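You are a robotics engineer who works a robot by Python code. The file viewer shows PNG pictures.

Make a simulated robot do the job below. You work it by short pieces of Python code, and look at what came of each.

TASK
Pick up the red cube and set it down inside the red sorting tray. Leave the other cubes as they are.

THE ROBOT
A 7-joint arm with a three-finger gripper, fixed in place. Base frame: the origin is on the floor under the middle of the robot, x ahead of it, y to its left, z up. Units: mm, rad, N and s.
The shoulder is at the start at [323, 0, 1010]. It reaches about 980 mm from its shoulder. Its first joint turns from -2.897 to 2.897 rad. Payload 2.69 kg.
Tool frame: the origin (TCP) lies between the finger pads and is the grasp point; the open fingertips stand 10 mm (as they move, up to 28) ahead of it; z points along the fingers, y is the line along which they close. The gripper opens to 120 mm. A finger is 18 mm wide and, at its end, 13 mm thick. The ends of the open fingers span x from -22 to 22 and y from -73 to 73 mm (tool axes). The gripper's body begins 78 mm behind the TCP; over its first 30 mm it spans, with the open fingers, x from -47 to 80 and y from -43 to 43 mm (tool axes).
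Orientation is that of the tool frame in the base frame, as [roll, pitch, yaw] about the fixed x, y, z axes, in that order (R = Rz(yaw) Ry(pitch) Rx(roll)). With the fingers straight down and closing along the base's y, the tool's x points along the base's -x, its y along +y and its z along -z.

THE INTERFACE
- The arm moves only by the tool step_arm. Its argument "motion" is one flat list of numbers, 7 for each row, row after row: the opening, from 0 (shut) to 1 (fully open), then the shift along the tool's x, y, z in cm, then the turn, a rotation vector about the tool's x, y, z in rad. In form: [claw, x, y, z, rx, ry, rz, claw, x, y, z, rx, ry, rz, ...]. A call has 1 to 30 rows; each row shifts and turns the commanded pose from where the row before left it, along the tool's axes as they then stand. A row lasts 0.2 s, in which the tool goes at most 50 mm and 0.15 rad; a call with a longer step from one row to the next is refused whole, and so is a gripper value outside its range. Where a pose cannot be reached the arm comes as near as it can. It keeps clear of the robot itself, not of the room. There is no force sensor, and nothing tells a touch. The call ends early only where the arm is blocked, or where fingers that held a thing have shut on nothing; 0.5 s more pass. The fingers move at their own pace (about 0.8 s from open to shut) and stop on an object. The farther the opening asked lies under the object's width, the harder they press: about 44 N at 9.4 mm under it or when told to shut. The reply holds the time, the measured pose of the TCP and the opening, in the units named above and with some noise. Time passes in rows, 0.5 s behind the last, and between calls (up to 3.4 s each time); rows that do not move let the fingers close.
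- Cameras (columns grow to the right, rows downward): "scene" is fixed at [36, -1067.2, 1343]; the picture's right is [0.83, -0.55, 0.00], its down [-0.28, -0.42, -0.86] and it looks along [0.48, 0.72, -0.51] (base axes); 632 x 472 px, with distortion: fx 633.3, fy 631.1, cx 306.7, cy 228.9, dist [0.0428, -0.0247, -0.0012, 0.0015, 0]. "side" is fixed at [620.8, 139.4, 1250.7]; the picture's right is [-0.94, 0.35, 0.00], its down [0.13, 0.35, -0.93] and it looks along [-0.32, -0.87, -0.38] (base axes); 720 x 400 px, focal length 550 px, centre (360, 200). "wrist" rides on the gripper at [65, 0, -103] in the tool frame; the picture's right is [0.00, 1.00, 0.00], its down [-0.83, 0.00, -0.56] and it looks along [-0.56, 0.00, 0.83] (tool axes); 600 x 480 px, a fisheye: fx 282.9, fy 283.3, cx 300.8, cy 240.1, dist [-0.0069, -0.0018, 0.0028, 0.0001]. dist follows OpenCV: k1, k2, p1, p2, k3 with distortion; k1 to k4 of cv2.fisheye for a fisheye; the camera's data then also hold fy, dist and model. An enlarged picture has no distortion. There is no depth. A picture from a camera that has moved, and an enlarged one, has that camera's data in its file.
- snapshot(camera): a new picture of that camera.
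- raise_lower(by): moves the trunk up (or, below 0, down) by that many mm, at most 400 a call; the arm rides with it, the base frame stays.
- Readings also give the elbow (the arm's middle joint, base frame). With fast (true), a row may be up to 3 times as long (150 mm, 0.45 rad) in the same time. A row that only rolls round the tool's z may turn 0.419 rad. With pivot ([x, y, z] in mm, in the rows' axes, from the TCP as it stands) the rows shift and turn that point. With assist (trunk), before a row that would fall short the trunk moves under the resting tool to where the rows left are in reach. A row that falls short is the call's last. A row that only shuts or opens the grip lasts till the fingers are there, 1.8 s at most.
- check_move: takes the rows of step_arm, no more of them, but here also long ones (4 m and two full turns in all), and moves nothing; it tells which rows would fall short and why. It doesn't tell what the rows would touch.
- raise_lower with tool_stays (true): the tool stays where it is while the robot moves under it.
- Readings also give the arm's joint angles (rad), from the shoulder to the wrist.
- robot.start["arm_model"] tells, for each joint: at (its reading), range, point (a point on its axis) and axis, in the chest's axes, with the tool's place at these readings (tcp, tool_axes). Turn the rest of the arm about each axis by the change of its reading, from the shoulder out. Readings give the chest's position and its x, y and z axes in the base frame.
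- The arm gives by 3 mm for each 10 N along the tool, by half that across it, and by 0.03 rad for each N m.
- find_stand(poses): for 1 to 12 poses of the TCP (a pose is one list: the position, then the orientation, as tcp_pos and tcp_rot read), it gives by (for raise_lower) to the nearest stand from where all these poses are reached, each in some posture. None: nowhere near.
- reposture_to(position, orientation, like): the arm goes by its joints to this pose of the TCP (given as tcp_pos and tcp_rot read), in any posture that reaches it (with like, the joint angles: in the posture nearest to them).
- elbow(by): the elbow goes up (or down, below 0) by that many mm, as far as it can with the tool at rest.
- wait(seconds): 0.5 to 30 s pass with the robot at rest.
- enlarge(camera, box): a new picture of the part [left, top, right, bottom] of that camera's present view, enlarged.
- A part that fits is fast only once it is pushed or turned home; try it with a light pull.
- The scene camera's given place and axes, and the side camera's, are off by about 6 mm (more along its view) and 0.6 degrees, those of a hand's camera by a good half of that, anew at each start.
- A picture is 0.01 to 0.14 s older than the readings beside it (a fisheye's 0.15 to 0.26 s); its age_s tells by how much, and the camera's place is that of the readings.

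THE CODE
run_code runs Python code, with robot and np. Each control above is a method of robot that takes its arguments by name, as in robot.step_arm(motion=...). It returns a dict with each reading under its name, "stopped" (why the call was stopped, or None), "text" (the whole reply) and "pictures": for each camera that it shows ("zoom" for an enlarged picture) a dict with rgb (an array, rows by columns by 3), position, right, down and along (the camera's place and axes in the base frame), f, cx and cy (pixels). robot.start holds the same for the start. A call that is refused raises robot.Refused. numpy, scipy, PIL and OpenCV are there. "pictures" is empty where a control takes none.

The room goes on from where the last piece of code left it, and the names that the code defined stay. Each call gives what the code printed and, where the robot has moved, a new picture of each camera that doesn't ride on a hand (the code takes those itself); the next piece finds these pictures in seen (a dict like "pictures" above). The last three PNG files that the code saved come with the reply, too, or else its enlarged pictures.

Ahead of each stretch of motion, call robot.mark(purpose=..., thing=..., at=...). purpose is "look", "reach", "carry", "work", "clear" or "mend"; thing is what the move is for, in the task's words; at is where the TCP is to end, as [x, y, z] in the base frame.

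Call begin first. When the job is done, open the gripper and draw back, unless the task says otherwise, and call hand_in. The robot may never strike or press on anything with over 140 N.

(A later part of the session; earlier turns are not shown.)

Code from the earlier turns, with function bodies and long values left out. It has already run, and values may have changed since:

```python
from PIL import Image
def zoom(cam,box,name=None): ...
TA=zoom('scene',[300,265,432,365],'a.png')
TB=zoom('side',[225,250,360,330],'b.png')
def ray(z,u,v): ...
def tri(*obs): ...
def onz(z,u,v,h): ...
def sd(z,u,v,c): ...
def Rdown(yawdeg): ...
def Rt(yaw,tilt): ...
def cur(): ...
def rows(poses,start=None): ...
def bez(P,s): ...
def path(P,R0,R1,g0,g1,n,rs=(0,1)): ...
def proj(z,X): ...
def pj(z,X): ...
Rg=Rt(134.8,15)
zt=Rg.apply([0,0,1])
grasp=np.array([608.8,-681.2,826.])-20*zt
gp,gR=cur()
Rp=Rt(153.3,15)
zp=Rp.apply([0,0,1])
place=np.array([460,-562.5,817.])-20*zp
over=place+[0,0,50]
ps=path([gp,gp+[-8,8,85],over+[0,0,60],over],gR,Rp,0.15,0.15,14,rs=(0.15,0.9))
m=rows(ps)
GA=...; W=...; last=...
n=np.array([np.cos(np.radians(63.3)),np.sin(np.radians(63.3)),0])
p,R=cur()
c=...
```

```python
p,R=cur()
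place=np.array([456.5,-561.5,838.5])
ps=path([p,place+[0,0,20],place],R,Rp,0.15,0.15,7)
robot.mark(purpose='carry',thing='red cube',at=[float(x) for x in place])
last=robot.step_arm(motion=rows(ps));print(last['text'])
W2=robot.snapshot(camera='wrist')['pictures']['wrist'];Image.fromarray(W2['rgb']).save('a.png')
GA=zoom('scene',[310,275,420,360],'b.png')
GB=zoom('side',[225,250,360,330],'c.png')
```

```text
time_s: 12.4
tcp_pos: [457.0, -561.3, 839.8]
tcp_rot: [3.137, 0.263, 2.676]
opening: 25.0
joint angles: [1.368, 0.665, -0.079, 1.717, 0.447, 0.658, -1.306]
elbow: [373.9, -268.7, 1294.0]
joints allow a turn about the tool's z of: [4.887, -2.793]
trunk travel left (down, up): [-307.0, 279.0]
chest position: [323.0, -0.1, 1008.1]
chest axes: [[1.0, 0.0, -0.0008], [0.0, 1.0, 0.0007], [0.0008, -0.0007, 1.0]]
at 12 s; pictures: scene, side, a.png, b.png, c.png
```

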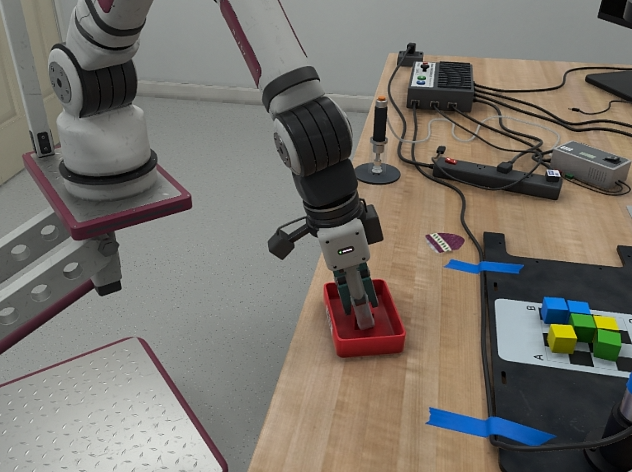

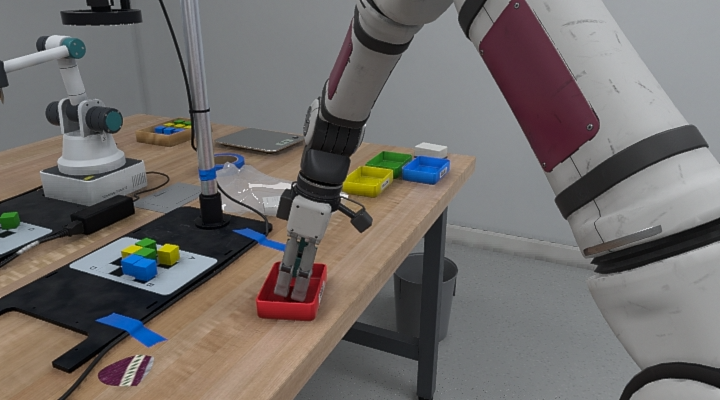

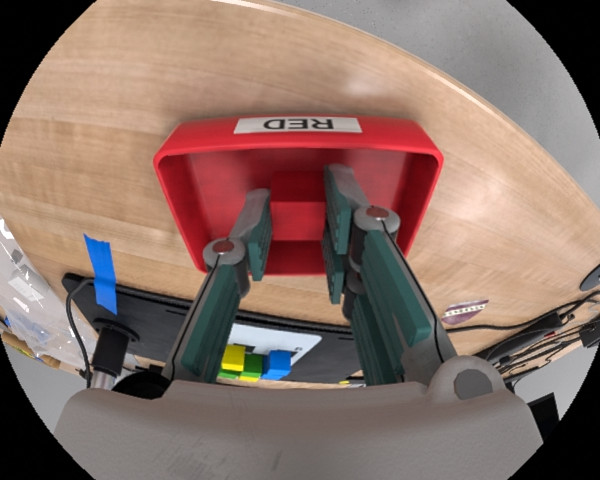

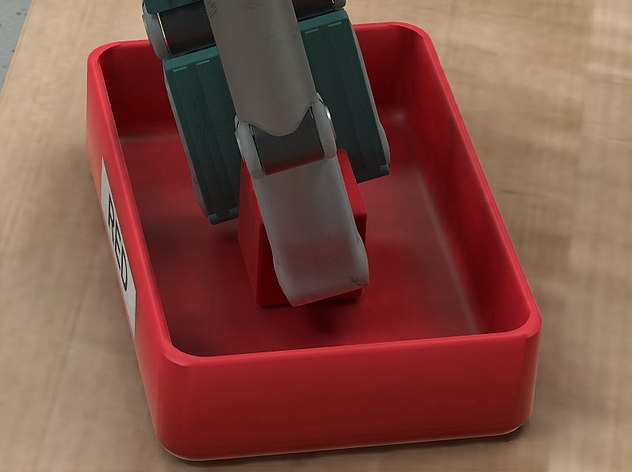

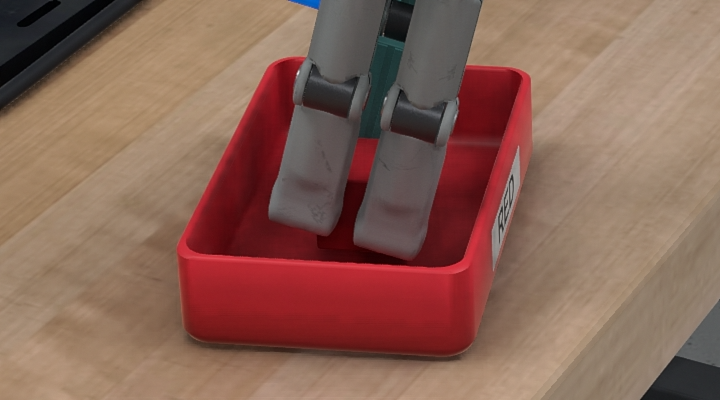

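```python
p,R=cur()
end=p+np.array([-25,13,135.])
ps=path([p,p+[0,0,60],end],R,R,0.42,0.42,9)
ps=[(0.42,p,R)]+[(0.42+0.58*float(np.clip((q[2]-p[2]-45)/75,0,1)),q,Q) for g,q,Q in ps]
robot.mark(purpose='clear',thing='red cube',at=[float(x) for x in end])
last=robot.step_arm(motion=rows(ps));print(last['text'])
W2=robot.snapshot(camera='wrist')['pictures']['wrist'];Image.fromarray(W2['rgb']).save('a.png')
GA=zoom('scene',[300,265,432,365],'b.png')
GB=zoom('scene',[480,270,632,384],'c.png')
```

```text
time_s: 15.6
tcp_pos: [432.7, -547.4, 973.8]
tcp_rot: [3.139, 0.261, 2.679]
opening: 120.0
joint angles: [1.36, 0.45, -0.145, 1.66, 0.361, 0.929, -1.223]
elbow: [360.9, -202.5, 1349.7]
joints allow a turn about the tool's z of: [4.712, -2.793]
trunk travel left (down, up): [-307.0, 279.0]
chest position: [323.1, -0.2, 1008.0]
chest axes: [[1.0, 0.0, -0.0008], [0.0, 1.0, 0.0008], [0.0008, -0.0008, 1.0]]
at 16 s; pictures: scene, side, a.png, b.png, c.png
```

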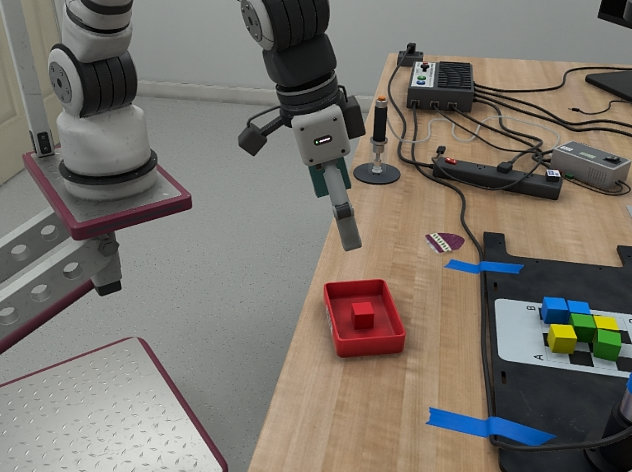

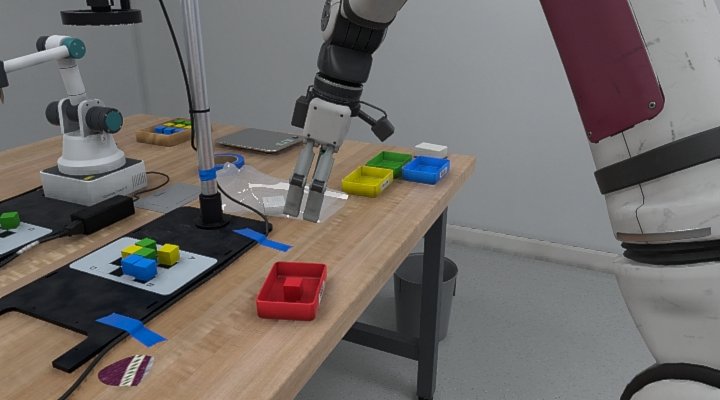

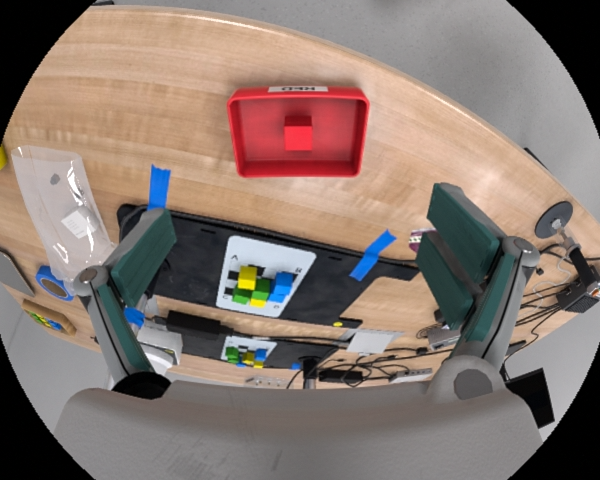

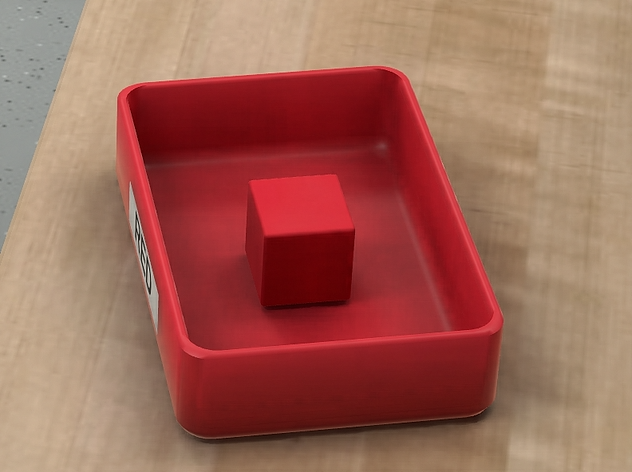

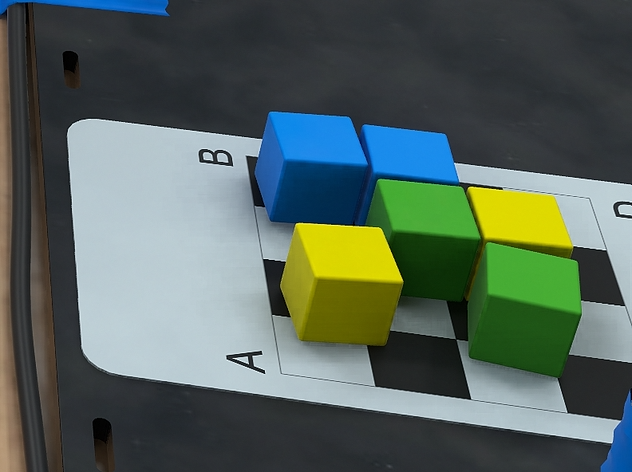

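Request:
hand_in()

```text
Handed in.
```

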